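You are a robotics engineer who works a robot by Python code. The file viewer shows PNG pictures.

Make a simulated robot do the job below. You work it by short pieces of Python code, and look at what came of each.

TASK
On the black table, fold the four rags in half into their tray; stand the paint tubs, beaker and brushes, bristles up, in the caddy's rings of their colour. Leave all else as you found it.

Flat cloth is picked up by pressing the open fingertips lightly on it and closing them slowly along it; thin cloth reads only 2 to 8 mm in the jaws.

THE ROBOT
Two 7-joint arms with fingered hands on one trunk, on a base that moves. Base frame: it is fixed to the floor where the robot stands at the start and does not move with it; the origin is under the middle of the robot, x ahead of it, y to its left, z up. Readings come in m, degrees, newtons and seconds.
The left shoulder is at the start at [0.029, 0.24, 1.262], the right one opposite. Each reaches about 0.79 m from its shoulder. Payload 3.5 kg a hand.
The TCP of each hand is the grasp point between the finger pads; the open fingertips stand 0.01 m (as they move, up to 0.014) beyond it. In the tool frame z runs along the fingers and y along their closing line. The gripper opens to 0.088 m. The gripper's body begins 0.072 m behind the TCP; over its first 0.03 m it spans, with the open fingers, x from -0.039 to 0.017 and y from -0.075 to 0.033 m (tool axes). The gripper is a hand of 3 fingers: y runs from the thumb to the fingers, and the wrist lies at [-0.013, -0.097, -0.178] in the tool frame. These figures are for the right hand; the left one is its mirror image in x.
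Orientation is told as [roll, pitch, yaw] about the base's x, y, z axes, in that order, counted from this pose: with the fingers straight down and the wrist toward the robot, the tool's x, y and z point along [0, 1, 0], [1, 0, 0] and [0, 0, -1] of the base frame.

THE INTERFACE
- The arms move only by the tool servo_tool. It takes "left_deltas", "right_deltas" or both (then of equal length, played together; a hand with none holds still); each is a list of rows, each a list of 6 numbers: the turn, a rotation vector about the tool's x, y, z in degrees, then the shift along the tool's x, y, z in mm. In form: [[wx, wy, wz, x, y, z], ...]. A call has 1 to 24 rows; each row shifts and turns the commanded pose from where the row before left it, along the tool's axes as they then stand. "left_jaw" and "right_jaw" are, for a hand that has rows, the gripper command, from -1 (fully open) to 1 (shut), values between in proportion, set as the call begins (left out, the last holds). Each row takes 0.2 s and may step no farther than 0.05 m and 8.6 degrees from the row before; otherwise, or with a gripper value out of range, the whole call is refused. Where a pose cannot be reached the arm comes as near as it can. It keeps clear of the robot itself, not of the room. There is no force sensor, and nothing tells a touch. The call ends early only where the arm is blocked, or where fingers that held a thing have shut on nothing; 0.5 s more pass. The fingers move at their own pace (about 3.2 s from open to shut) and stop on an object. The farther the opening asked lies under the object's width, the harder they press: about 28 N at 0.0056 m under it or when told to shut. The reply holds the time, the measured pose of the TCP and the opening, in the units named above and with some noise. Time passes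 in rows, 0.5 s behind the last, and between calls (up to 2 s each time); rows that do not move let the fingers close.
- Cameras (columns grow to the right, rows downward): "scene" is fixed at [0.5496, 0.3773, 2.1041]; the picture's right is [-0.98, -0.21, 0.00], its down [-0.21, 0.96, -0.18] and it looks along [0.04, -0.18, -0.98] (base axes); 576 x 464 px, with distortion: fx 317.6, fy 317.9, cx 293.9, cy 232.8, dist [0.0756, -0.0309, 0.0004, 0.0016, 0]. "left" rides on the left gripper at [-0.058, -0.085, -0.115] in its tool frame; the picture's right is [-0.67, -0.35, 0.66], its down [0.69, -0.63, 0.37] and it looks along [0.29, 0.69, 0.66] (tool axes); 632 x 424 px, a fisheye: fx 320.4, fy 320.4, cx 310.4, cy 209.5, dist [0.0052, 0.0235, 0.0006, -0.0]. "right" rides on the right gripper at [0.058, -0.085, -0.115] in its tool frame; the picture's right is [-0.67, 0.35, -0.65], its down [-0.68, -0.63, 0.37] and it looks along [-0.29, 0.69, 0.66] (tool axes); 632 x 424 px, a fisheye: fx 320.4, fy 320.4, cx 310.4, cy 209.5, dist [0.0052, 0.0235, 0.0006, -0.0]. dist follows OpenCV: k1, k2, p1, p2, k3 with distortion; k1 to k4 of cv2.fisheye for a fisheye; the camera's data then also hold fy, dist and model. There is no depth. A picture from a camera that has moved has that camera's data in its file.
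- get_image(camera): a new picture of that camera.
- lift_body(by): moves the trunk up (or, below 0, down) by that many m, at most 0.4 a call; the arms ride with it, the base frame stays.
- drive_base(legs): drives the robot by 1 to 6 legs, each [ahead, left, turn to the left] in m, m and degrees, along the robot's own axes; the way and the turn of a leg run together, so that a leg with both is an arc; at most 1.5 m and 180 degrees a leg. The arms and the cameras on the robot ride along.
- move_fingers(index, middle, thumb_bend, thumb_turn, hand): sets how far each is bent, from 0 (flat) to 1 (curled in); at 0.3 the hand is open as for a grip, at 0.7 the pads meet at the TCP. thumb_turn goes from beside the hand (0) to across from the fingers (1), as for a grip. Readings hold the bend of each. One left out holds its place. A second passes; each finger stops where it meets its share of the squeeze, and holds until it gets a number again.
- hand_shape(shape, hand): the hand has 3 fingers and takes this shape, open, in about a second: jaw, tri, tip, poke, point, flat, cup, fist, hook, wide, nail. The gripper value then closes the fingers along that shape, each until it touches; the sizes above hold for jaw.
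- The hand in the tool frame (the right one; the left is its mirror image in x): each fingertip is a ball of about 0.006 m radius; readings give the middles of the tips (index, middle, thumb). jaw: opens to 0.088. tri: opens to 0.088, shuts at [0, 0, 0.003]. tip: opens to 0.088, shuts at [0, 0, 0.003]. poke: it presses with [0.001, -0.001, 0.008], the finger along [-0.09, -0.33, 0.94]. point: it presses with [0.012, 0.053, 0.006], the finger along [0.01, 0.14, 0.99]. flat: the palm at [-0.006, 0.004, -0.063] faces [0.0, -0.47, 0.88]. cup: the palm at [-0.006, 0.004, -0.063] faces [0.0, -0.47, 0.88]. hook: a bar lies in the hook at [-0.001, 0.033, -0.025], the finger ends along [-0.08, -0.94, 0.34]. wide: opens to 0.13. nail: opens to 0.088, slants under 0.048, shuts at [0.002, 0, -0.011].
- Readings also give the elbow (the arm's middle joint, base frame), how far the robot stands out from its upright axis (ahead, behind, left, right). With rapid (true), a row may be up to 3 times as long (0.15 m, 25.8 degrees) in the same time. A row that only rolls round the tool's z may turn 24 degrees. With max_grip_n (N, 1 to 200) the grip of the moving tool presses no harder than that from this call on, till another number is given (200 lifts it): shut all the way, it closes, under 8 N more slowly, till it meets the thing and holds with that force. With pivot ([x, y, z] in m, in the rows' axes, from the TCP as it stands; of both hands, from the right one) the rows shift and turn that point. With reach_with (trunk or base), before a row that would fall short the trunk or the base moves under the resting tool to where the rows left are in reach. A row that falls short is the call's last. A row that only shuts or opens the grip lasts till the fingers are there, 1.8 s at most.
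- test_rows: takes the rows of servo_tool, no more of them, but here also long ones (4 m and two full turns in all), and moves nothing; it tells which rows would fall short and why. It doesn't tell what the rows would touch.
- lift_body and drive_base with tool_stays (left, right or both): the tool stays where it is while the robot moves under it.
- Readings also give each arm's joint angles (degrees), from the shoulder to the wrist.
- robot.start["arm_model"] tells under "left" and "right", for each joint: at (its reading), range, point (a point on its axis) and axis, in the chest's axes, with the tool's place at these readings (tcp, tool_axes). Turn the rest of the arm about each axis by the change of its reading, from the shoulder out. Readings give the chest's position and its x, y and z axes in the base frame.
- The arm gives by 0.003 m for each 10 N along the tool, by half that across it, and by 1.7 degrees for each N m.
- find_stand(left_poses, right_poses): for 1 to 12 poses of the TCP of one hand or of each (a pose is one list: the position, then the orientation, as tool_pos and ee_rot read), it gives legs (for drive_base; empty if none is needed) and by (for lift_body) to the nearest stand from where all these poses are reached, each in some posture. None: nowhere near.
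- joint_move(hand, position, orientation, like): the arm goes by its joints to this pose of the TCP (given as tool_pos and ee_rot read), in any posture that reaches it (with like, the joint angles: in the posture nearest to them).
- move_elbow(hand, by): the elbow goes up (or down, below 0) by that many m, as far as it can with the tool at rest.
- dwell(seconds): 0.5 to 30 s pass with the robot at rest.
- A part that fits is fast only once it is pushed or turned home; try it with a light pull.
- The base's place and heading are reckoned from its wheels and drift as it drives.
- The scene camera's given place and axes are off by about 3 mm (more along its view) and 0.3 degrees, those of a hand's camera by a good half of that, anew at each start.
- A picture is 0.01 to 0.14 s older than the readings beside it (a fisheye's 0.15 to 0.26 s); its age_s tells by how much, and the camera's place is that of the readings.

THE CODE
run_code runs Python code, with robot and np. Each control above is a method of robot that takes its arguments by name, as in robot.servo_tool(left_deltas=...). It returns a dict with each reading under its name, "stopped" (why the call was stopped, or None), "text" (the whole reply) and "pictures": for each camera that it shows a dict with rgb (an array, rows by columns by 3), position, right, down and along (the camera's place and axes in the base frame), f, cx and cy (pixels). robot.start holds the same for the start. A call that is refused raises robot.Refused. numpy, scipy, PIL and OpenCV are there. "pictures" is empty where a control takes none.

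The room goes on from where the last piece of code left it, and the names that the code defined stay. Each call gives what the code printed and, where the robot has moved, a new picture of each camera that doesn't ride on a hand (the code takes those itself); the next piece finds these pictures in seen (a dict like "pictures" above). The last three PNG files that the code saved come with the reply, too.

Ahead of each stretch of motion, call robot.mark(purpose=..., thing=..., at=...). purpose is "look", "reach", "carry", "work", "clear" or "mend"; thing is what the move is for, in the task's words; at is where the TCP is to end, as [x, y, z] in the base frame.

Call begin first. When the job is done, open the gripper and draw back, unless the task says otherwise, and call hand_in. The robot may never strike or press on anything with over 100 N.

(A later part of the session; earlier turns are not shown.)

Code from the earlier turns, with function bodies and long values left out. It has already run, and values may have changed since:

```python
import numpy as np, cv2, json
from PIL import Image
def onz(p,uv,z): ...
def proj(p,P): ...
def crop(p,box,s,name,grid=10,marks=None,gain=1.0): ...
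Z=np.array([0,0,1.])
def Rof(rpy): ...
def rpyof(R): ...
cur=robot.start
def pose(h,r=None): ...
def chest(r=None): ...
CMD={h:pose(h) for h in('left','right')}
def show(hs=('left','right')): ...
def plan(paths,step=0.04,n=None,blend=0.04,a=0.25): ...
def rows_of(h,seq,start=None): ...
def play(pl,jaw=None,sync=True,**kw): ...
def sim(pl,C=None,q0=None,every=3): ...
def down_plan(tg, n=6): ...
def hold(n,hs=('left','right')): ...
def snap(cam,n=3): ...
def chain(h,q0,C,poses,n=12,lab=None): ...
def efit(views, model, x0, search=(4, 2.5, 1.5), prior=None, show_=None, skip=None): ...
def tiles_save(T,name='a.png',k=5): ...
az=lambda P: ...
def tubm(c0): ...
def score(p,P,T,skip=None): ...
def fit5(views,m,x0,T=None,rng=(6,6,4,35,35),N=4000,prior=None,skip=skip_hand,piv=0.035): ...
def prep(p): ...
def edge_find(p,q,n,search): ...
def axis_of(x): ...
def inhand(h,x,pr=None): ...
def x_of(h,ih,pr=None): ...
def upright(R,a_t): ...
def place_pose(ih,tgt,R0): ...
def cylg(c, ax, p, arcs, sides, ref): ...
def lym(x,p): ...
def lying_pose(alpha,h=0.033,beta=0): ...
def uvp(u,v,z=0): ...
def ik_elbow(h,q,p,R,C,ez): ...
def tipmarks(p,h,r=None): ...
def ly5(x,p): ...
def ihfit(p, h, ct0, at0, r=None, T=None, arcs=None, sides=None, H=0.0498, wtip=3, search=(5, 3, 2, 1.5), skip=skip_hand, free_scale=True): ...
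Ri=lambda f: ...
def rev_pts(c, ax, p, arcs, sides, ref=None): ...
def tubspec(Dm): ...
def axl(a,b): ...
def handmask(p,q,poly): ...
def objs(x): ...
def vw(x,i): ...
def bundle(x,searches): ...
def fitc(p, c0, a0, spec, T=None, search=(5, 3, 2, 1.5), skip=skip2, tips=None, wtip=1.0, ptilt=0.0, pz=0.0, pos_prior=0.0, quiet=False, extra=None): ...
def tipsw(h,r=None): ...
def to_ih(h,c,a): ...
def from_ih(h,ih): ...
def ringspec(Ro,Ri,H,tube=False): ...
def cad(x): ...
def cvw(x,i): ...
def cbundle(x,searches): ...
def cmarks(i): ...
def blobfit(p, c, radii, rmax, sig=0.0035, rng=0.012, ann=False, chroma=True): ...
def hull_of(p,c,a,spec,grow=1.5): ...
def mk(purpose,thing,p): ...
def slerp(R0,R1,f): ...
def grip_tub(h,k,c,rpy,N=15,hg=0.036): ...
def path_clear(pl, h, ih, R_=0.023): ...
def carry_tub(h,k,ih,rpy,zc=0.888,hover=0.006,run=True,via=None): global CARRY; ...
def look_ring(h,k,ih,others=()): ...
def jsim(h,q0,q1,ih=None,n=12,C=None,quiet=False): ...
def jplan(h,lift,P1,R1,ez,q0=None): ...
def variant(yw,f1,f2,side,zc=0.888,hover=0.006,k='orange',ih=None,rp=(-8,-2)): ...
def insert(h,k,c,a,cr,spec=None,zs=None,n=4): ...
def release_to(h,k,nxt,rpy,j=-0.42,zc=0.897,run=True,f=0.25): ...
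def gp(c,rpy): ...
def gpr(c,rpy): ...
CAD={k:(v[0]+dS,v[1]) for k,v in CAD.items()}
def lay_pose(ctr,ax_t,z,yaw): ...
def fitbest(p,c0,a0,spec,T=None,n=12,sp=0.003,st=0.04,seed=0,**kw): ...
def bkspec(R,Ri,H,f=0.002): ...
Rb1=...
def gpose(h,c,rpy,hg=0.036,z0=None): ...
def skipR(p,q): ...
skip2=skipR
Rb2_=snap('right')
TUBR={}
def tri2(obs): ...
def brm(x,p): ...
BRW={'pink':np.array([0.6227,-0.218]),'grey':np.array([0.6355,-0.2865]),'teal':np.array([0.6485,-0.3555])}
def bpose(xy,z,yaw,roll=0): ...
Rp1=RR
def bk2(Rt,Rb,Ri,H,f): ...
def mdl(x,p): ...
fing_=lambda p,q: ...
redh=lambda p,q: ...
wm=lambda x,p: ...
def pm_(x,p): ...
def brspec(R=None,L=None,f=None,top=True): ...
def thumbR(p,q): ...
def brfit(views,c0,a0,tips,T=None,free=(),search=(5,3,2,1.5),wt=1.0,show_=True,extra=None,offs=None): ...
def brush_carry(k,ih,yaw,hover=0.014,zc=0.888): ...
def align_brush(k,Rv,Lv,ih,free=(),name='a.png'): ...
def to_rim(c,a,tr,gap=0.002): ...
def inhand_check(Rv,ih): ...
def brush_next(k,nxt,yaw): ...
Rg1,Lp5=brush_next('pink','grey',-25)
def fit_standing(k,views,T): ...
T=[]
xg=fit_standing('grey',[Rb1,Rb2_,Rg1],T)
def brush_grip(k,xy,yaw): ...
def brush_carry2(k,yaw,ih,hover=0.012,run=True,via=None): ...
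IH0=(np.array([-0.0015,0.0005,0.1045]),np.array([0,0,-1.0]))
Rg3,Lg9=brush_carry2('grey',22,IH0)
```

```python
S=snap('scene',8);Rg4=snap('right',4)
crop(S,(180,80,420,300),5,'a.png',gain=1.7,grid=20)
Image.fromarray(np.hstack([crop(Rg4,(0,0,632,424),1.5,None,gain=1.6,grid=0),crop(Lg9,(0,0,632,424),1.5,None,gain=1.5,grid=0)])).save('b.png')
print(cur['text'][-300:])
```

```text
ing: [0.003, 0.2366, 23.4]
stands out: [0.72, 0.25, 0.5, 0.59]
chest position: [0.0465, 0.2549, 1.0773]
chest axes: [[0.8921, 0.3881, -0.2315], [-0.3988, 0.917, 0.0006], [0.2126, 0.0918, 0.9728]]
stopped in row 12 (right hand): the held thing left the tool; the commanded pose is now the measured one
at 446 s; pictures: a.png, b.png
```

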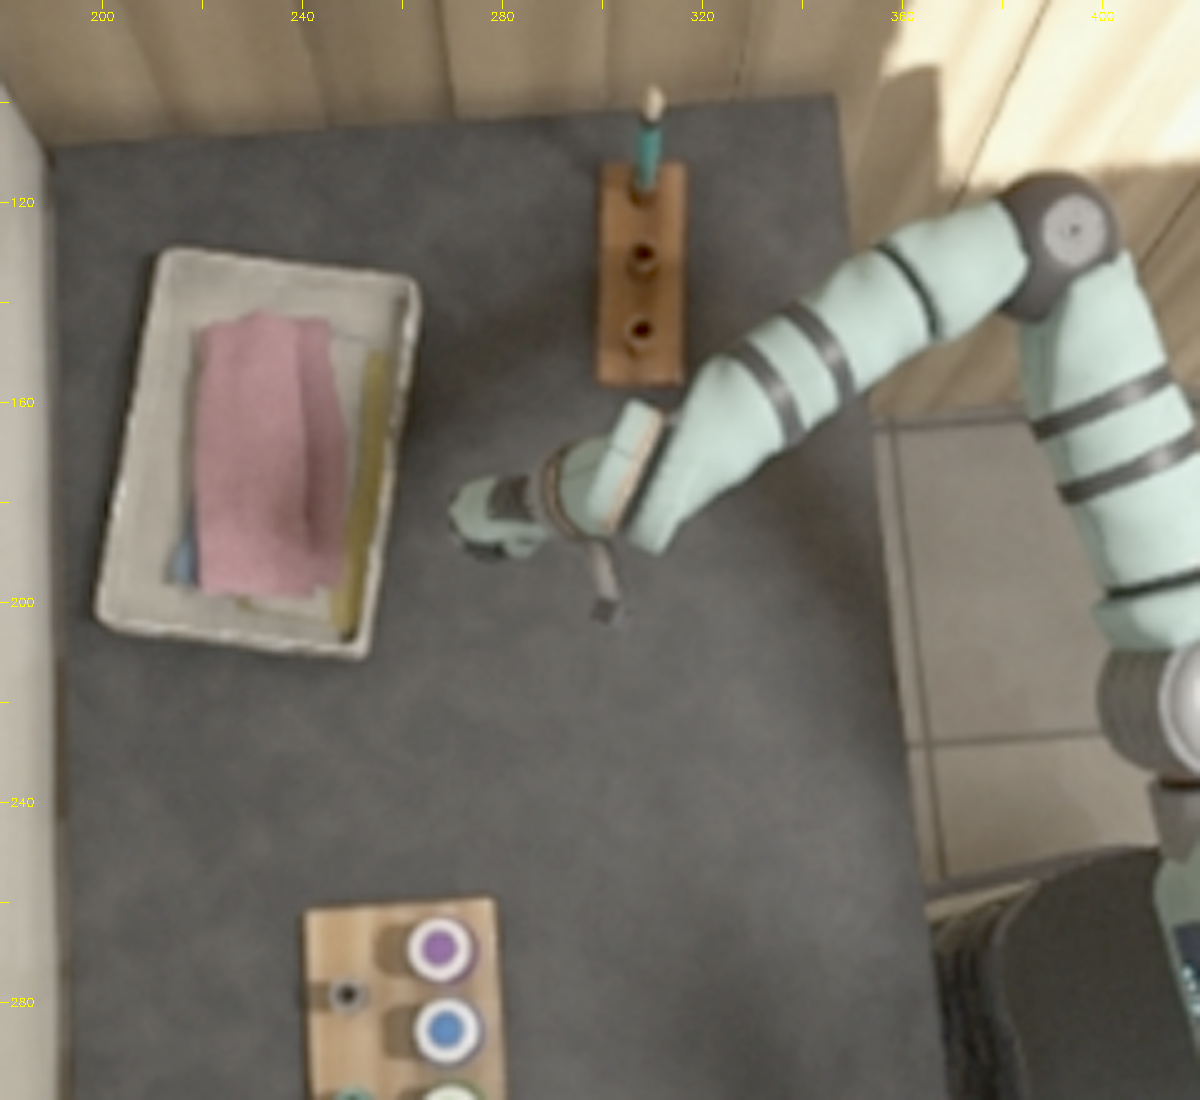

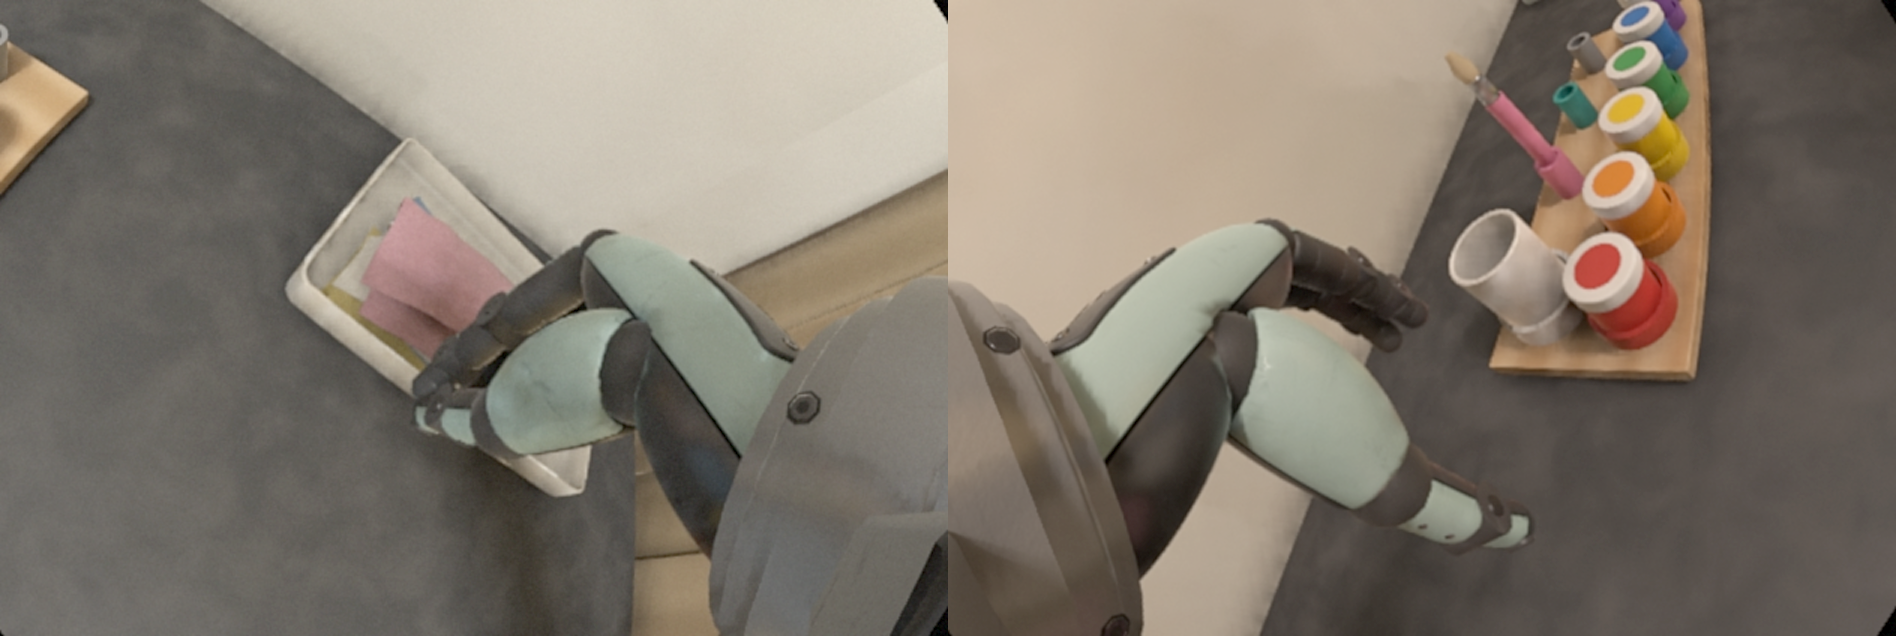

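```python
a_=crop(S,(270,130,370,210),10,None,gain=1.8,grid=10);Image.fromarray(a_).save('a.png')
crop(S,(0,0,576,464),2.5,'b.png',gain=1.3,grid=0)
```

```text
at 446 s; pictures: a.png, b.png
```

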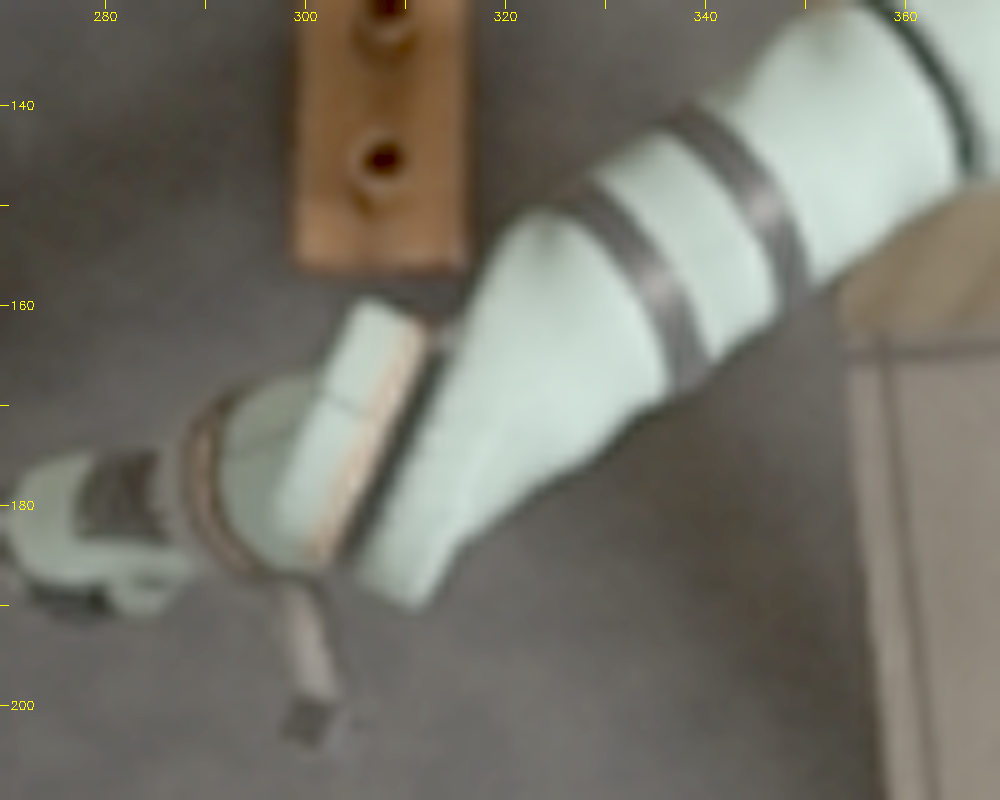

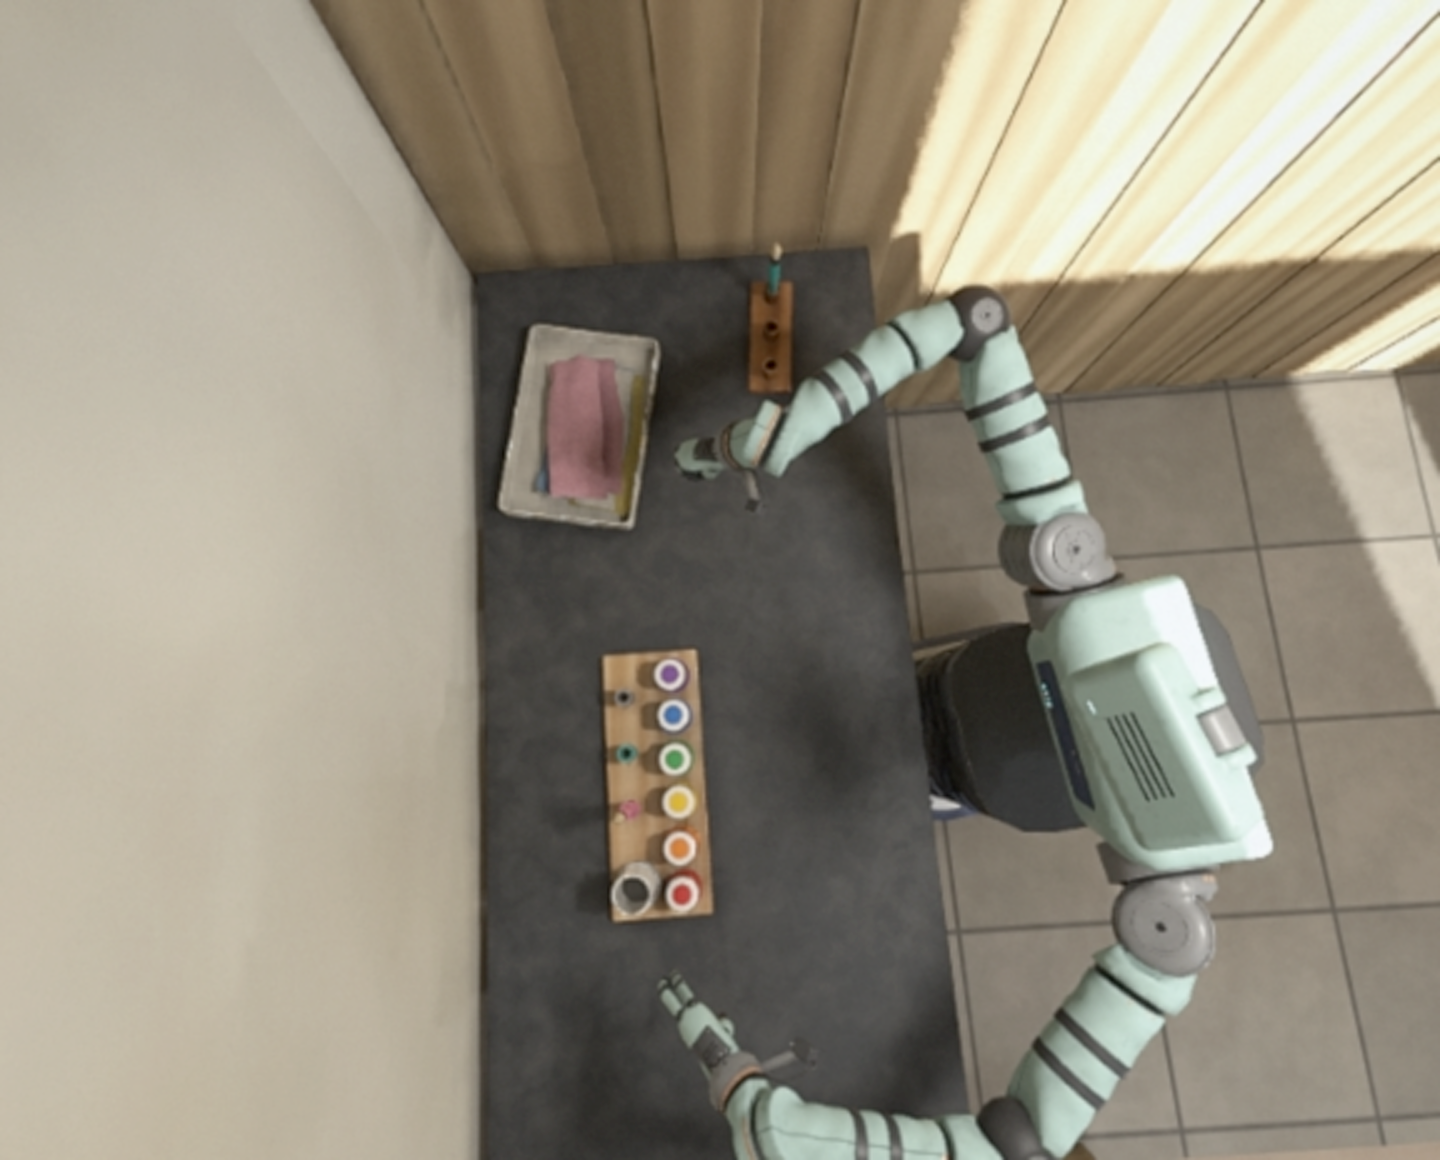

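```python
PLk=np.array([0.52,-0.11,0.975]);RLk=Rof([0,0,-28])
pl=plan({'right':[(PLk,RLk)]});o=sim(pl,every=3)
mk('look','grey brush',PLk);play(pl,jaw=0.05);show(['right'])
S=snap('scene',8);Rg5=snap('right',4)
crop(S,(240,100,400,240),6,'a.png',gain=1.7,grid=20);crop(Rg5,(0,0,632,424),2.5,'b.png',gain=1.6,grid=20)
```

```text
right 0 tcp [0.669 0.026 0.99 ] elb [ 0.359 -0.173  1.178] v -0.27 q [112. 109. -96. 111.  96. -77.  81.] err 0.0000
right 3 tcp [ 0.587 -0.049  0.982] elb [ 0.269 -0.215  1.163] v -0.284 q [111. 128. -95. 127.  96. -85.  93.] err 0.0000
right 6 tcp [ 0.52  -0.11   0.975] elb [ 0.183 -0.225  1.147] v -0.269 q [109. 144. -95. 135.  96. -89.  96.] err 0.0000
right meas-cmd mm [ 0.3  0.4 -0.1] deg [-0.  -0.  -0.1]
right [0.5203, -0.1096, 0.9749] [0.0, 0.0, -28.06] gap 0.0407 elb [0.181, -0.227, 1.148] q [109.0, 144.3, -93.8, 135.8, 96.6, -89.7, 96.5]
t 447.9 base [0.0085, 0.237, np.float64(24.14)] chest [0.0514, 0.2558, 1.0772] pitch 13.4 [-0.159, 0.295] [0.72, 0.25, 0.5, 0.58]
at 448 s; pictures: scene, a.png, b.png
```

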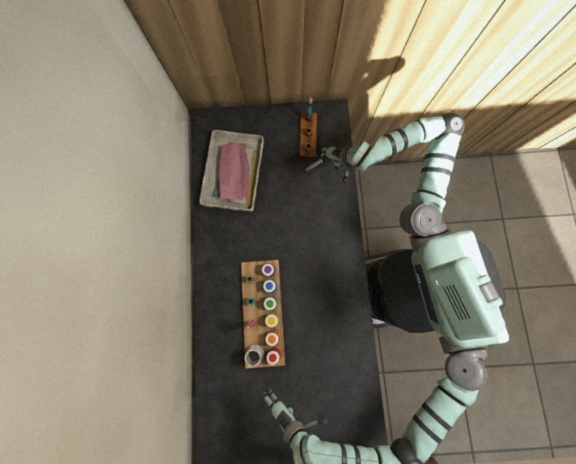

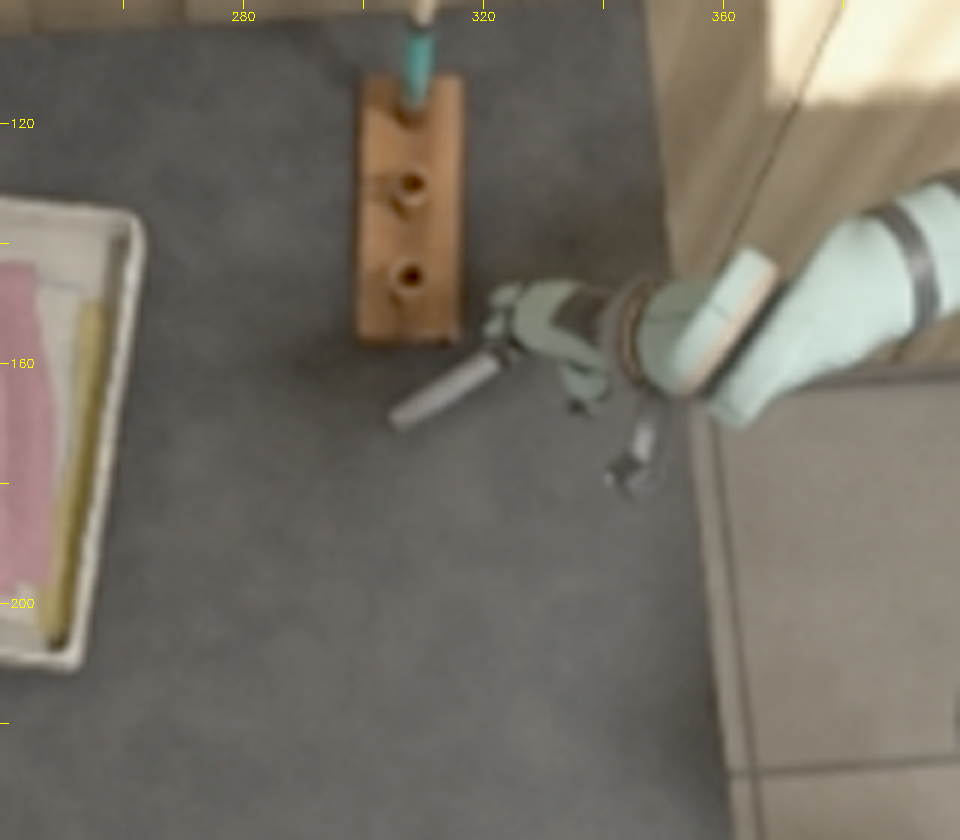

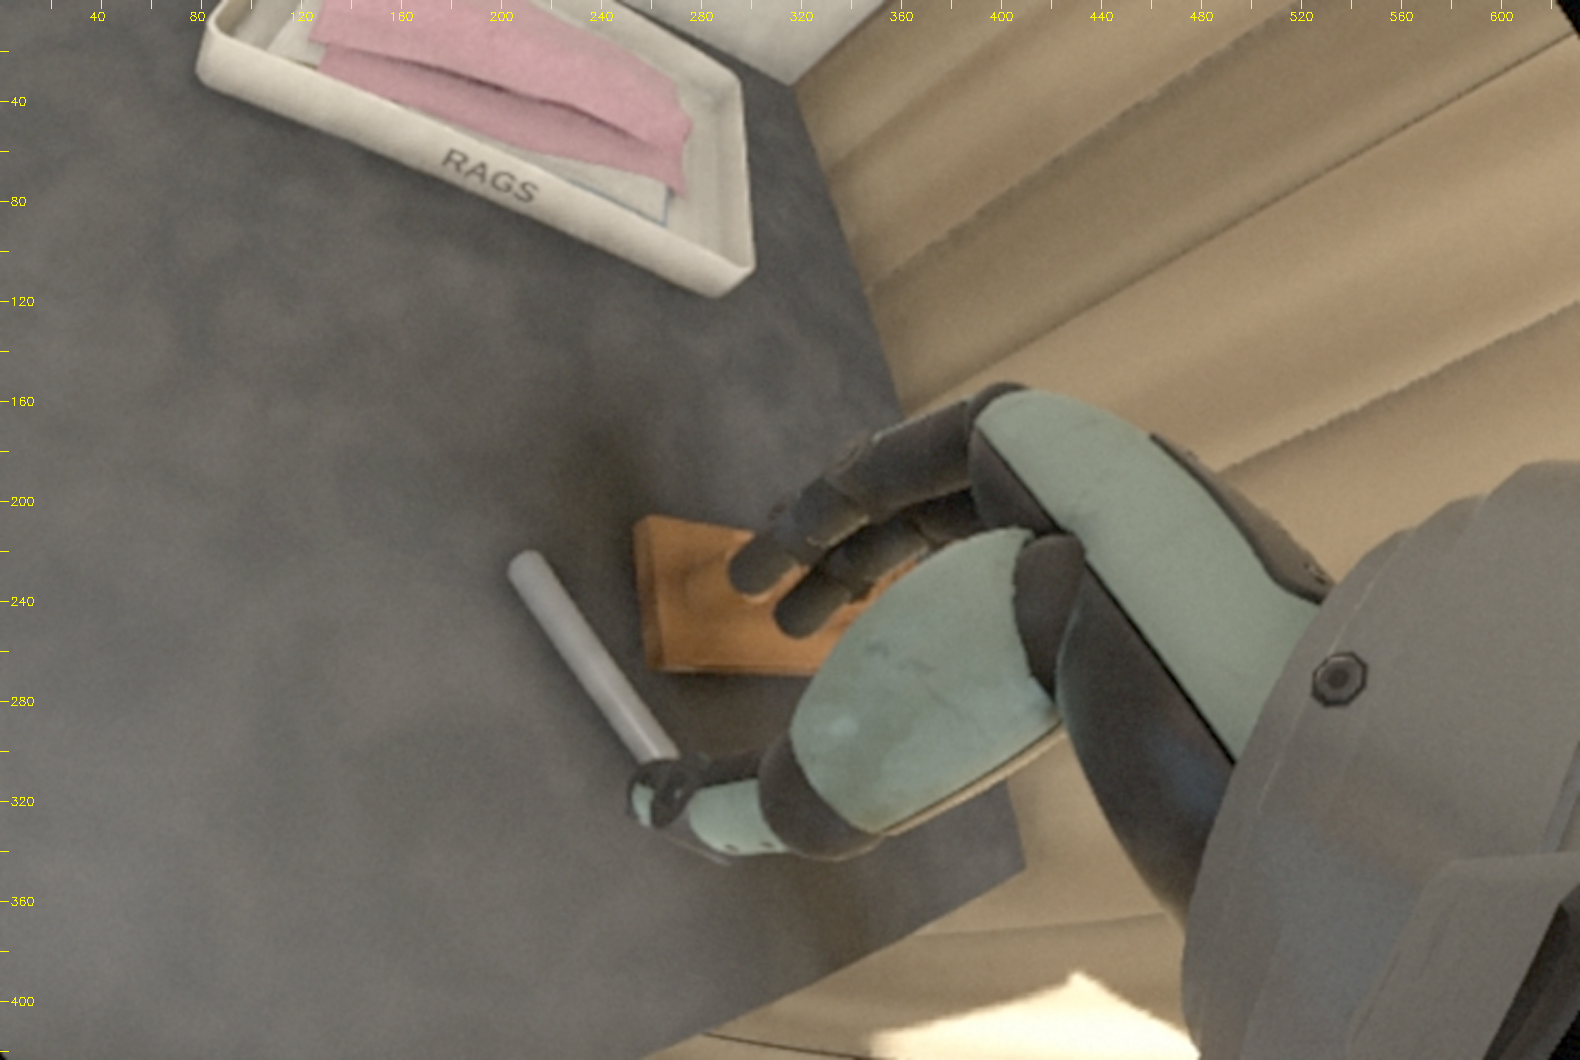

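```python
e0=onz(Rg5,np.array([209,223.5]),0.808);e1=onz(Rg5,np.array([263.5,302.]),0.808);print(e0,e1,np.linalg.norm(e1-e0),np.degrees(np.arctan2(*(e1-e0)[1::-1])))
def lb(x,p):
    a=axl(x[3],0);return rev_pts(x[:3]/1000,a,p,[(x[4]/1000,0,0.004,-1,'near',88)],[(x[4]/1000,0.006,x[4]/1000,0.095,22)])
T=[];xl,e,n=efit([Rg5],lb,np.r_[e0*1000,np.degrees(np.arctan2(*(e1-e0)[1::-1])),8.1],search=(4,2.5,1.5),prior=np.array([0,0,5,0,0.5]),skip=lambda p,q:q[:,1]>300,show_=T);print(xl.round(1),e,n);tiles_save(T,'b.png')
for px in ((259,207),(264,266),(325,269)): print('stand',onz(Rg5,np.array(px,float),0.8175).round(4))
aB=axl(xl[3],0);EB=xl[:3]/1000;print([ (s,(EB+aB*s).round(4)) for s in (0.08,0.095,0.15)])
C2=chest();qn=np.array(cur['right_joint angles'],float)
def lie_pose(s,roll,zc=0.8085):
    R=Rof([roll,0,xl[3]+90]);c=EB+aB*s;c[2]=zc;return c-R@np.array([-0.001,0,0.003]),R
g,Rg=lie_pose(0.096,10);print(g,rpyof(Rg))
q=chain('right',qn,C2,[(g+Z*0.05,Rg),(g,Rg),(g+Z*0.06,Rg)],lab=['over','grip',None])
for psi in (40,55,70,85,100):
    Rt=Rof([-80,0,psi]);t=np.r_[TUBR['grey'][:2],0.912];print('psi',psi)
    chain('right',q,C2,[(np.array([0.62,-0.02,0.95]),slerp(Rg,Rt,0.45)),(np.array([0.70,0.25,0.99]),Rt),(t+Z*0.05,Rt),(t,Rt)],lab=['  mid',None,'  over','  seat'])
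```

```text
[ 0.6103 -0.1274  0.808 ] [ 0.5404 -0.1998  0.808 ] 0.10063566421982631 -133.9741896364595
[ 611.  -125.   808.  -133.7    8. ] 0.12785424775851445 65
stand [ 0.6446 -0.1809  0.8175]
stand [ 0.5772 -0.1923  0.8175]
stand [ 0.5925 -0.2824  0.8175]
[(0.08, array([ 0.5557, -0.1829,  0.808 ])), (0.095, array([ 0.5454, -0.1937,  0.808 ])), (0.15, array([ 0.5074, -0.2335,  0.808 ]))]
[ 0.545  -0.1941  0.8116] [ 10.       0.     -43.6643]
over err 0.0000 [ 115.  146. -124.  121.   67.  -63.  102.] sw 0.339 elb [ 0.179 -0.229  1.118] minz 1.118
grip err 0.0001 [ 119.  143. -137.  118.   56.  -57.  108.] sw 0.352 elb [ 0.194 -0.231  1.106] minz 1.106
psi 40
  mid err 0.0000 [ 116.  106. -114.  133.   71. -111.  118.] sw 0.287 elb [ 0.369 -0.168  1.173] minz 1.125
  over err 0.0000 [ 111.   29. -109.   70.   66. -108.   68.] sw 0.513 elb [0.478 0.19  1.128] minz 1.128
  seat err 0.0000 [ 106.   25. -111.   66.   63. -106.   71.] sw 0.523 elb [0.476 0.201 1.096] minz 1.096
psi 55
  mid err 0.0000 [ 116.  111. -117.  137.   59. -103.  113.] sw 0.271 elb [ 0.35  -0.182  1.168] minz 1.124
  over err 0.0000 [ 114.   38. -114.   86.   53.  -95.   68.] sw 0.470 elb [0.488 0.15  1.155] minz 1.155
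  seat err 0.0000 [ 109.   34. -116.   82.   50.  -95.   72.] sw 0.481 elb [0.49  0.161 1.122] minz 1.122
psi 70
  mid err 0.0000 [ 116.  116. -121.  139.   45.  -94.  108.] sw 0.259 elb [ 0.327 -0.196  1.161] minz 1.123
  over err 0.0000 [ 117.   46. -119.   95.   35.  -80.   66.] sw 0.438 elb [0.491 0.11  1.173] minz 1.173
  seat err 0.0000 [ 111.   42. -120.   92.   31.  -82.   71.] sw 0.450 elb [0.497 0.121 1.139] minz 1.139
psi 85
  mid err 0.0000 [ 117.  121. -125.  141.   31.  -82.  104.] sw 0.253 elb [ 0.301 -0.208  1.152] minz 1.122
  over err 0.0000 [ 117.   53. -123.  100.   13.  -63.   67.] sw 0.422 elb [0.492 0.07  1.181] minz 1.181
  seat err 0.0000 [ 110.   50. -122.   97.    9.  -66.   71.] sw 0.434 elb [0.5   0.081 1.146] minz 1.146
psi 100
  mid err 0.0000 [ 119.  127. -130.  140.   17.  -70.  100.] sw 0.253 elb [ 0.273 -0.219  1.139] minz 1.119
  over err 0.0000 [ 117.   59. -126.   99.  -16.  -46.   77.] sw 0.425 elb [0.489 0.038 1.183] minz 1.183
  seat err 0.0000 [ 110.   56. -124.   96.  -19.  -50.   80.] sw 0.437 elb [0.499 0.048 1.148] minz 1.148
at 448 s; pictures: b.png
```

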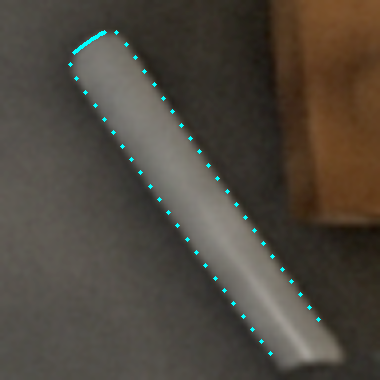

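```python
g,Rg=lie_pose(0.096,10,0.8075);mk('mend','grey brush',g)
pl=plan({'right':[(g+Z*0.07+np.array([-0.003,0.012,0]),Rg),(g+Z*0.035,Rg)]},blend=0.03);print(len(pl['right']))
play(pl,jaw=0.33);show(['right']);print(cur['right_fingertips'])
Rg6=snap('right',4);T=[]
xl2,e,n=efit([Rg6],lb,xl,search=(5,2.5,1.5),prior=np.array([0,0,1,0,2]),skip=lambda p,q:skip2(p,q),show_=T);print(xl2.round(1),e,n)
crop(Rg6,(100,60,420,380),3.5,'a.png',gain=1.6,grid=20,marks=np.vstack([proj(Rg6,lb(xl2,Rg6)[0]),tipmarks(Rg6,'right')]))
```

```text
5
right meas-cmd mm [ 0.5844 -0.1644 -0.7281] deg [ 0.2 -0.1  0.3]
right [0.5456, -0.1943, 0.8449] [10.2, 0.1, -43.36] gap 0.0303 elb [0.205, -0.222, 1.171] q [94.1, 138.3, -117.3, 121.6, 60.2, -48.6, 112.4]
t 449.4 base [0.0085, 0.237, np.float64(24.14)] chest [0.0514, 0.2555, 1.0764] pitch 13.4 [-0.159, 0.295] [0.72, 0.25, 0.5, 0.67]
[[0.0043, 0.0198, 0.0033], [-0.0091, 0.0212, 0.0031], [0.0006, -0.0206, 0.0018]]
[ 612.  -124.6  808.  -133.6    8. ] 0.1406426610313578 63
at 449 s; pictures: scene, a.png
```

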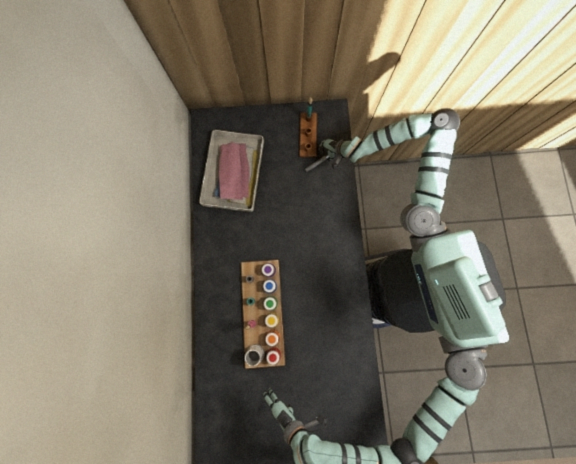

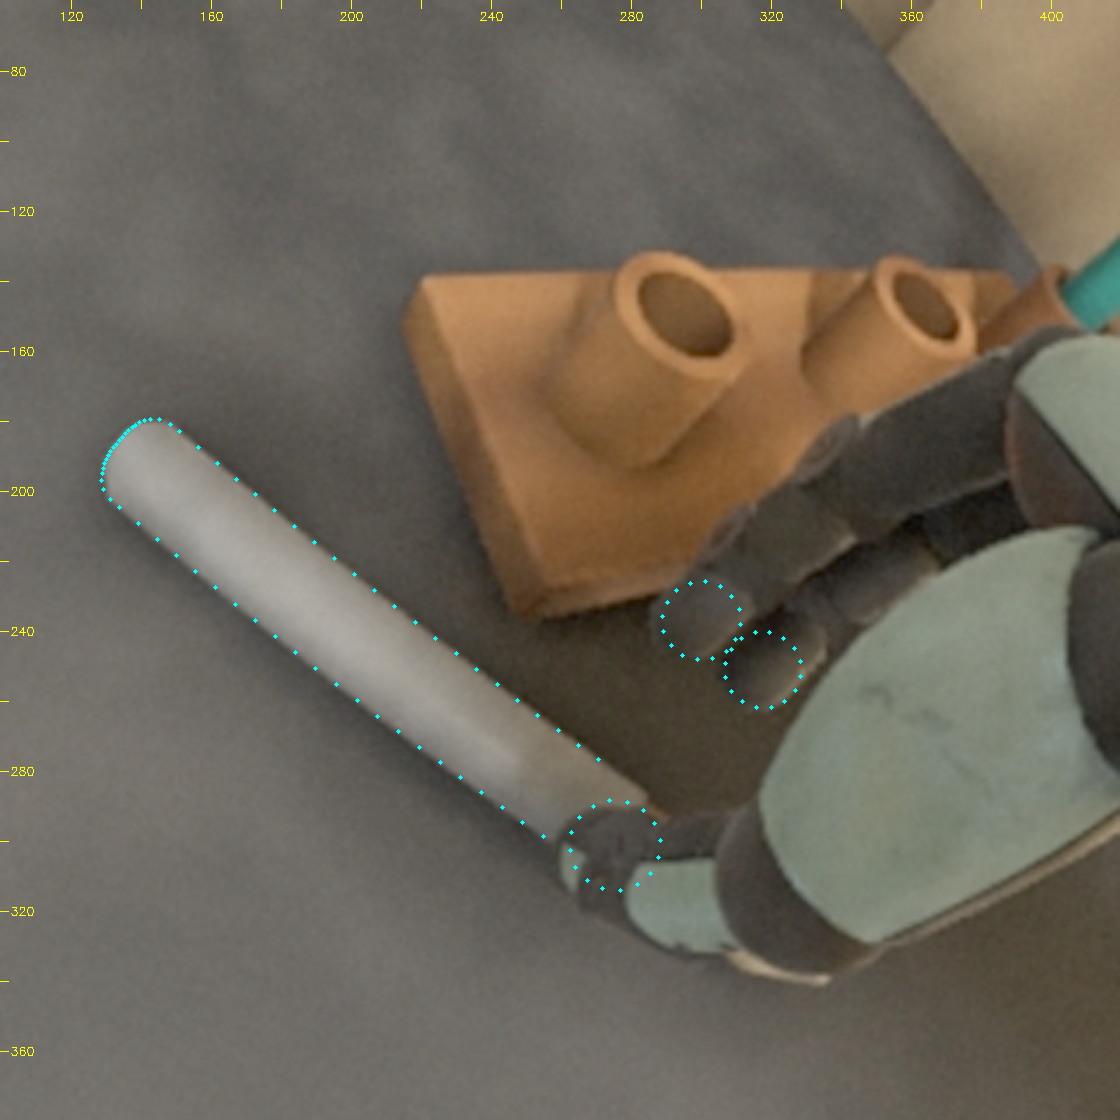

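```python
xl=xl2;aB=axl(xl[3],0);EB=xl[:3]/1000
print('handle top s',(onz(Rg6,np.array([284,288.]),0.811)-EB)@aB)
g,Rg=lie_pose(0.093,10,0.8077)
cs=[onz(Rg6,np.array(px,float),0.8175) for px in((255,228),(300,220))];print(cs,[(Rg.T@(c_-g)*1000).round(1) for c_ in cs])
A_,B_=[(Rg.T@(c_-g))[:2] for c_ in cs];tt=(B_-A_)/np.linalg.norm(B_-A_);dd=np.array([0.005,0.021])-A_;clr=np.linalg.norm(dd-max(0,dd@tt)*tt);print('index centre to stand',clr)
if clr>0.0125:
    mk('mend','grey brush',g);play(down_plan({'right':(g,Rg)},n=4));Rg7=snap('right',3)
    play(hold(1,('right',)),jaw=1,max_grip_n=11);show(['right']);print(cur['right_fingertips']);Rg8=snap('right',3)
    Image.fromarray(np.hstack([crop(Rg7,(100,100,400,340),3,None,gain=1.6,grid=0),crop(Rg8,(100,100,400,340),3,None,gain=1.6,grid=0,marks=tipmarks(Rg8,'right'))])).save('a.png')
```

```text
handle top s 0.10586206049415701
[array([ 0.5807, -0.1928,  0.8175]), array([ 0.5856, -0.227 ,  0.8175])] [array([22.4, 24.3, -2.8]), array([ 1.4, 51.6, -6.5])]
index centre to stand 0.015847720569622165
right meas-cmd mm [ 0.2615 -0.1974  0.5719] deg [ 0.  -0.1  0.3]
right meas-cmd mm [0.0615 0.8026 0.3719] deg [ 0.1 -0.1  0.3]
right [0.5482, -0.1908, 0.8112] [10.1, 0.0, -43.36] gap 0.0127 elb [0.233, -0.221, 1.17] q [92.9, 132.7, -123.2, 119.7, 49.4, -44.9, 123.0]
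t 452.7 base [0.0085, 0.237, np.float64(24.14)] chest [0.0512, 0.256, 1.0767] pitch 13.4 [-0.159, 0.295] [0.72, 0.25, 0.5, 0.66]
[[0.0039, 0.0088, 0.0035], [-0.0101, 0.0088, 0.0032], [-0.0004, -0.0135, 0.0021]]
at 453 s; pictures: scene, a.png
```

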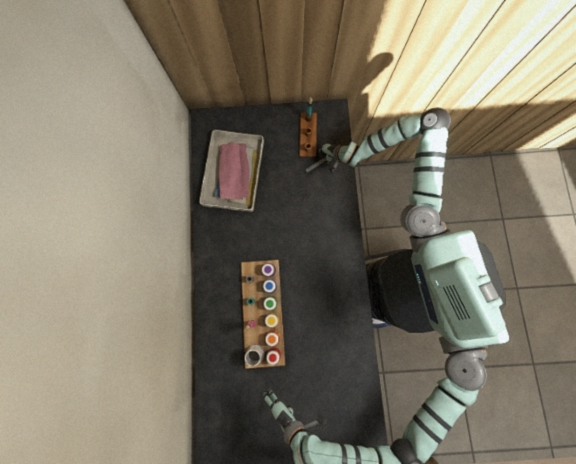

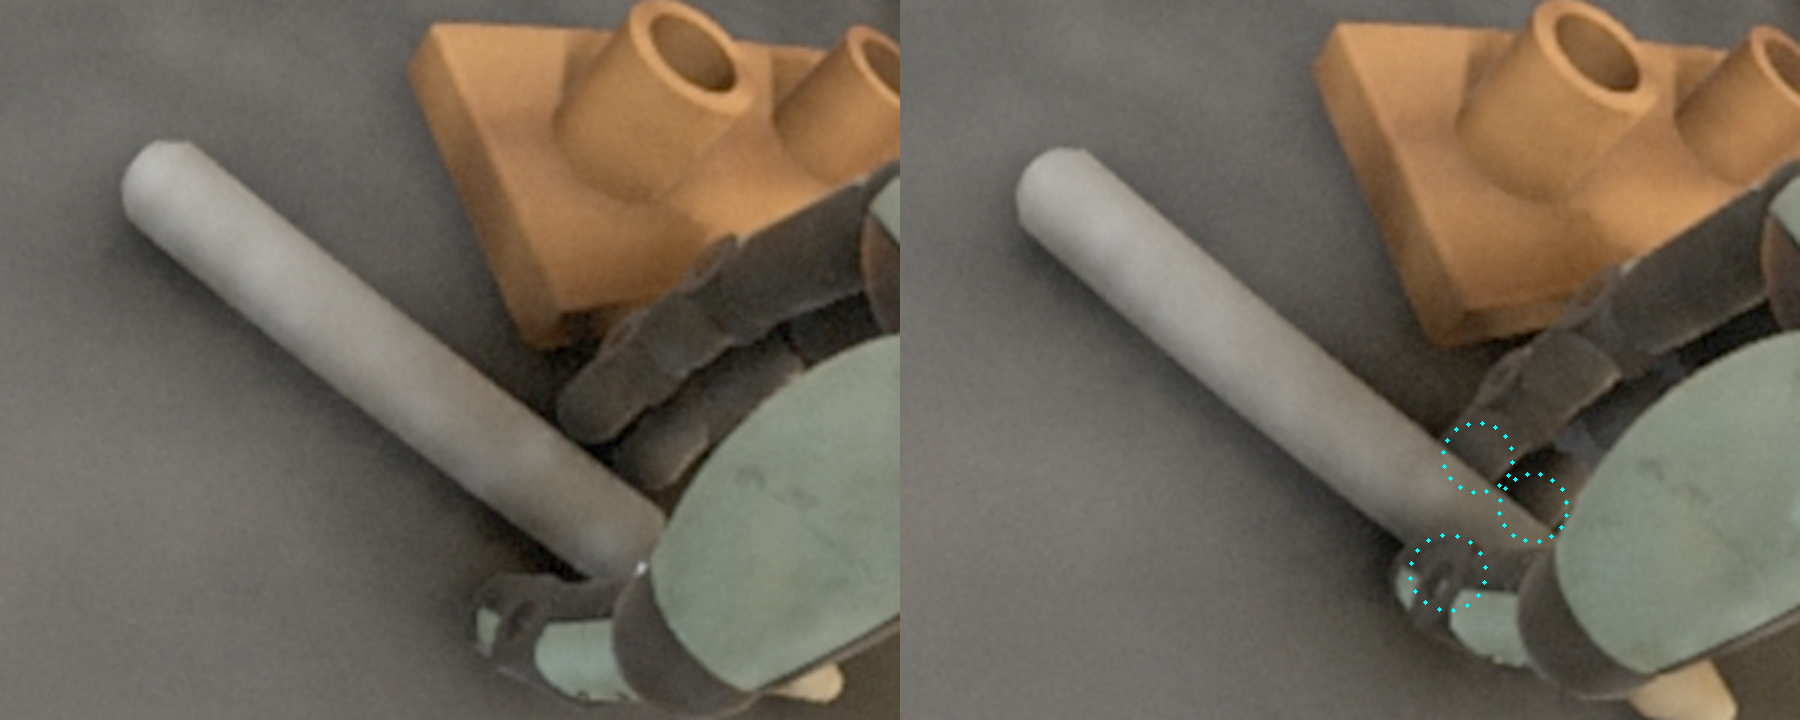

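```python
def ihb_lying(p,ih0,T=None,wt=1.0):
    c0,a0=from_ih('right',ih0);tips=tipsw('right');e1=np.cross(a0,pose('right')[1][:,1]);e1/=np.linalg.norm(e1);e2=np.cross(a0,e1)
    return fitc(p,c0,a0,([(0.0081,0,0.004,-1,'near',88)],[(0.0081,0.006,0.0081,0.085,24)]),T=T,tips=tips,wtip=wt,search=(7,4,2,1.5),skip=lambda v,q:handmask(v,q,[[263,300],[264,280],[272,273],[290,271],[318,272],[322,255],[400,200],[470,300],[350,330],[300,316]]))
T=[];ih0=to_ih('right',EB+pose('right')[1][:,1]*-0.002,aB);c,a=ihb_lying(Rg8,ih0,T);ih1=to_ih('right',c,a);print(ih1)
P,R=CMD['right'];mk('mend','grey brush',np.r_[TUBR['grey'][:2],0.91])
play({'right':[(P+Z*z_+np.array([-0.0003,0.0003,0])*i,R) for i,z_ in enumerate((0.005,0.013,0.022,0.03))]});show(['right']);print(cur['right_fingertips'])
Rg9=snap('right',3);c,a=ihb_lying(Rg9,ih1,T);ih2=to_ih('right',c,a);print(ih2)
Image.fromarray(np.hstack([crop(Rg8,(100,100,400,340),3,None,gain=1.6,grid=0),crop(Rg9,(100,100,400,340),3,None,gain=1.6,grid=0)])).save('a.png');tiles_save(T,'b.png')
```

```text
base [ 611.1 -122.8  808.1] axis [-0.699 -0.714 -0.022] e 0.19 65 ('radial', array([11.5, 11.6, 11.3]), 'along', array([ 87.9, 101.8,  92.8]))
(array([ 0.0906, -0.0009,  0.0193]), array([-0.988 , -0.0181, -0.1533]))
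right meas-cmd mm [ 0.0615  0.1026 -0.2281] deg [ 0.1 -0.1  0.3]
right [0.5473, -0.1906, 0.8406] [10.1, 0.0, -43.36] gap 0.0116 elb [0.215, -0.22, 1.179] q [90.0, 136.3, -115.6, 121.8, 57.8, -47.1, 116.2]
t 454.0 base [0.0085, 0.237, np.float64(24.14)] chest [0.0513, 0.2557, 1.0767] pitch 13.4 [-0.159, 0.295] [0.72, 0.25, 0.5, 0.66]
[[0.0057, 0.0083, 0.0028], [-0.0088, 0.0095, 0.0034], [0.0001, -0.0152, 0.002]]
base [ 606.3 -119.5  833.2] axis [-0.666 -0.745  0.022] e 0.16 66 ('radial', array([12.4, 12.6, 12.3]), 'along', array([ 86.5, 100.7,  91.5]))
(array([ 0.0895, -0.0059,  0.0234]), array([-0.9801,  0.0272, -0.1965]))
at 454 s; pictures: scene, a.png, b.png
```

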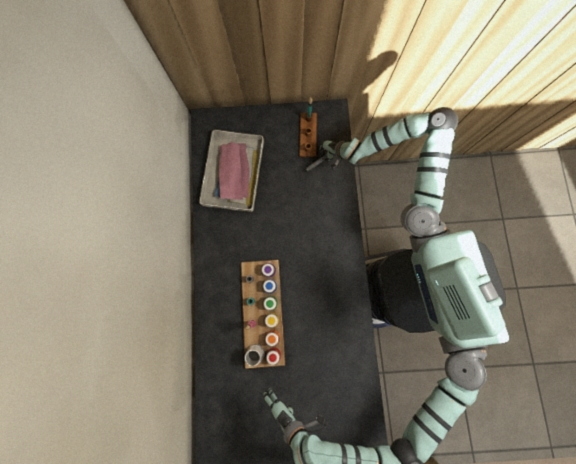

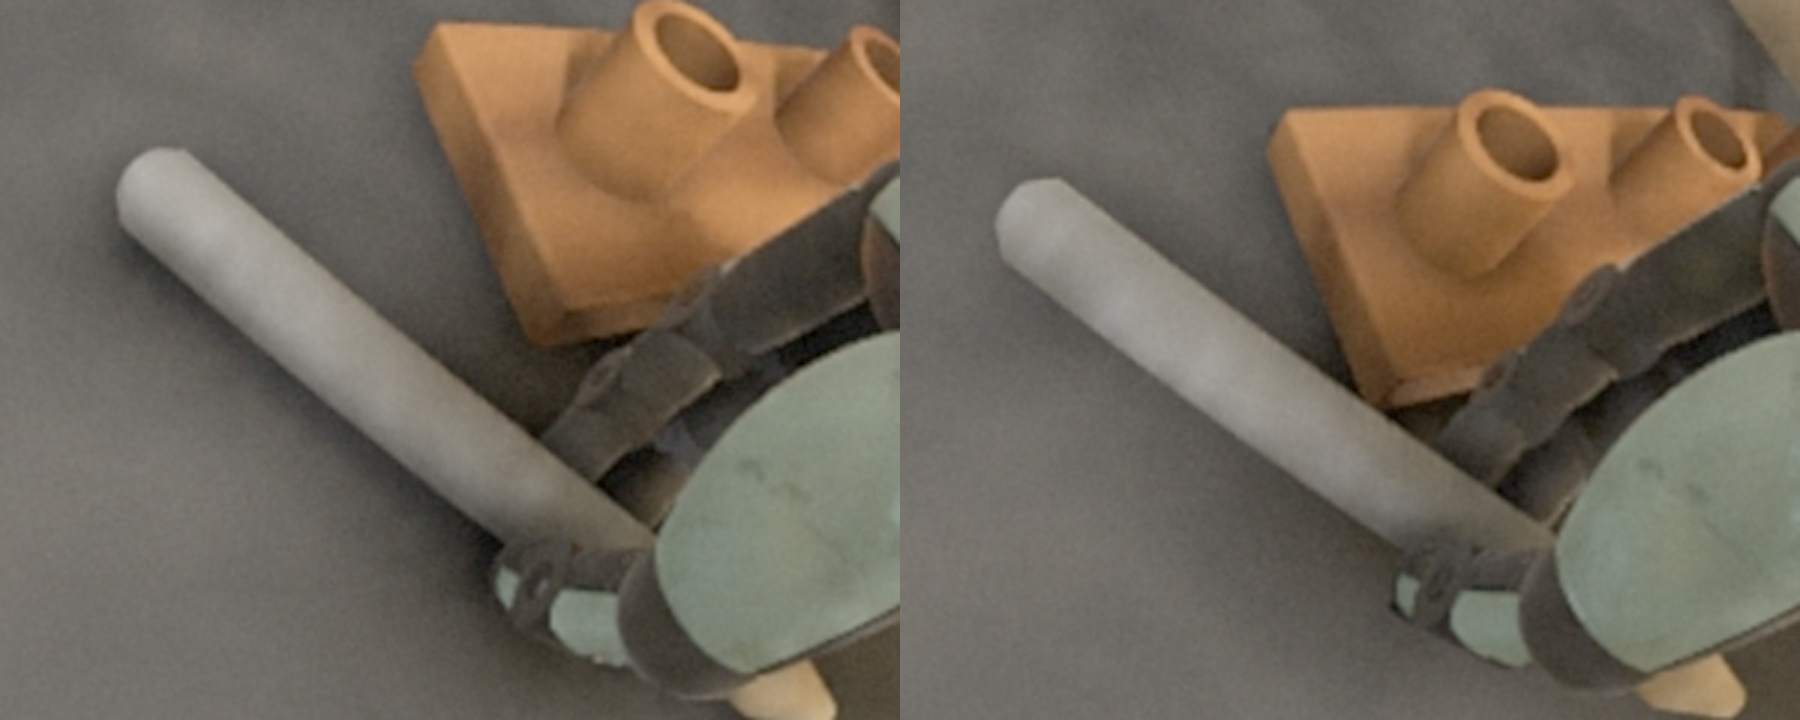

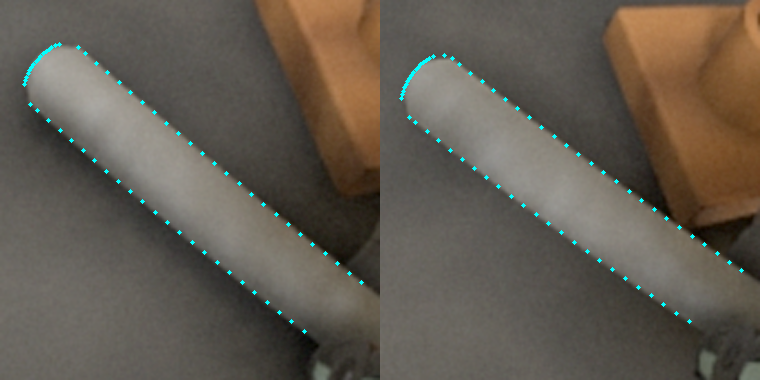

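```python
Rg10=snap('right',3);c,a=ihb_lying(Rg10,ih2);IHG=to_ih('right',c,a);print(IHG)
p0,R0=CMD['right'];Pp,Rp=place_pose(IHG,np.r_[TUBR['grey'][:2],0.851+0.016],Rof([-79,0,68]));print(Pp,rpyof(Rp))
w=[(np.array([0.575,-0.135,0.875]),Rof([-12,0,-36])),(np.array([0.655,0.0,0.925]),Rof([-50,0,-5])),(np.array([0.72,0.17,0.955]),Rof([-74,0,40])),(Pp+np.array([0,-0.05,0.012]),Rp),(Pp,Rp)]
pl=plan({'right':w},n=24,blend=0.04,a=0.22);o=sim(pl,every=2)
rw=np.array(rows_of('right',pl['right']));print(np.linalg.norm(rw[:,:3],axis=1).max(),np.linalg.norm(rw[:,3:],axis=1).max())
print([((p+R@IHG[0])).round(3) for p,R in pl['right'][::2]]);print([((p+R@np.array([0.058,-0.085,-0.115]))).round(3) for p,R in pl['right'][10::2]])
print(path_clear(pl,'right',IHG,0.008));print(robot.test_rows(right_deltas=rw.tolist())['text'][:100])
```

```text
base [ 606.4 -119.6  833.1] axis [-0.667 -0.744  0.022] e 0.16 67 ('radial', array([12.4, 12.7, 12.3]), 'along', array([ 86.5, 100.6,  91.5]))
(array([ 0.0894, -0.0058,  0.0235]), array([-0.9801,  0.026 , -0.1967]))
[0.7301 0.3756 0.9594] [-78.6517  -1.4905  67.9955]
right 0 tcp [ 0.55  -0.186  0.844] elb [ 0.226 -0.217  1.18 ] v -0.273 q [  90.  135. -114.  122.   60.  -50.  116.] err 0.0000
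right 2 tcp [ 0.56  -0.166  0.856] elb [ 0.251 -0.213  1.182] v -0.277 q [  88.  130. -107.  123.   68.  -63.  114.] err 0.0000
right 4 tcp [ 0.578 -0.131  0.876] elb [ 0.302 -0.202  1.175] v -0.281 q [ 89. 121. -99. 122.  81. -85. 114.] err 0.0000
right 6 tcp [ 0.603 -0.087  0.893] elb [ 0.356 -0.179  1.164] v -0.275 q [  91.  109.  -94.  121.   85. -103.  114.] err 0.0000
right 8 tcp [ 0.629 -0.044  0.909] elb [ 0.405 -0.145  1.153] v -0.257 q [  93.   98.  -93.  118.   89. -118.  111.] err 0.0000
right 10 tcp [0.655 0.001 0.924] elb [ 0.445 -0.103  1.144] v -0.228 q [  96.   87.  -94.  113.   92. -128.  106.] err 0.0000
right 12 tcp [0.675 0.053 0.934] elb [ 0.464 -0.076  1.136] v -0.207 q [  96.   80.  -93.  114.   82. -129.   99.] err 0.0000
right 14 tcp [0.696 0.106 0.944] elb [ 0.478 -0.05   1.129] v -0.187 q [  96.   75.  -93.  113.   70. -124.   87.] err 0.0000
right 16 tcp [0.715 0.161 0.953] elb [ 0.487 -0.028  1.125] v -0.168 q [  98.   70.  -95.  112.   56. -115.   73.] err 0.0000
right 18 tcp [0.725 0.239 0.962] elb [0.495 0.002 1.126] v -0.142 q [ 100.   64.  -97.  109.   43. -102.   63.] err 0.0000
right 20 tcp [0.729 0.318 0.97 ] elb [0.501 0.034 1.128] v -0.113 q [103.  59. -99. 104.  32. -87.  56.] err 0.0000
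right 22 tcp [0.73  0.365 0.962] elb [0.504 0.075 1.118] v -0.075 q [103.  51. -98.  97.  32. -86.  55.] err 0.0000
right 23 tcp [0.73  0.376 0.959] elb [0.504 0.086 1.115] v -0.065 q [103.  48. -98.  95.  32. -86.  55.] err 0.0000
7.906251893280406 43.727558152725614
[array([ 0.608, -0.115,  0.833]), array([ 0.613, -0.094,  0.833]), array([ 0.62 , -0.061,  0.833]), array([ 0.63 , -0.022,  0.833]), array([0.641, 0.012, 0.835]), array([0.652, 0.041, 0.841]), array([0.668, 0.081, 0.846]), array([0.687, 0.121, 0.853]), array([0.709, 0.161, 0.861]), array([0.723, 0.235, 0.87 ]), array([0.733, 0.313, 0.877]), array([0.734, 0.36 , 0.87 ])]
[array([0.581, 0.134, 0.954]), array([0.571, 0.166, 0.944]), array([0.567, 0.191, 0.936]), array([0.571, 0.21 , 0.931]), array([0.573, 0.249, 0.933]), array([0.582, 0.29 , 0.934]), array([0.583, 0.333, 0.926])]
0.016
every row is in reach
right fingertips at the last pose, as now bent (base frame): [[0.732, 0.373, 0
at 454 s; pictures: scene
```

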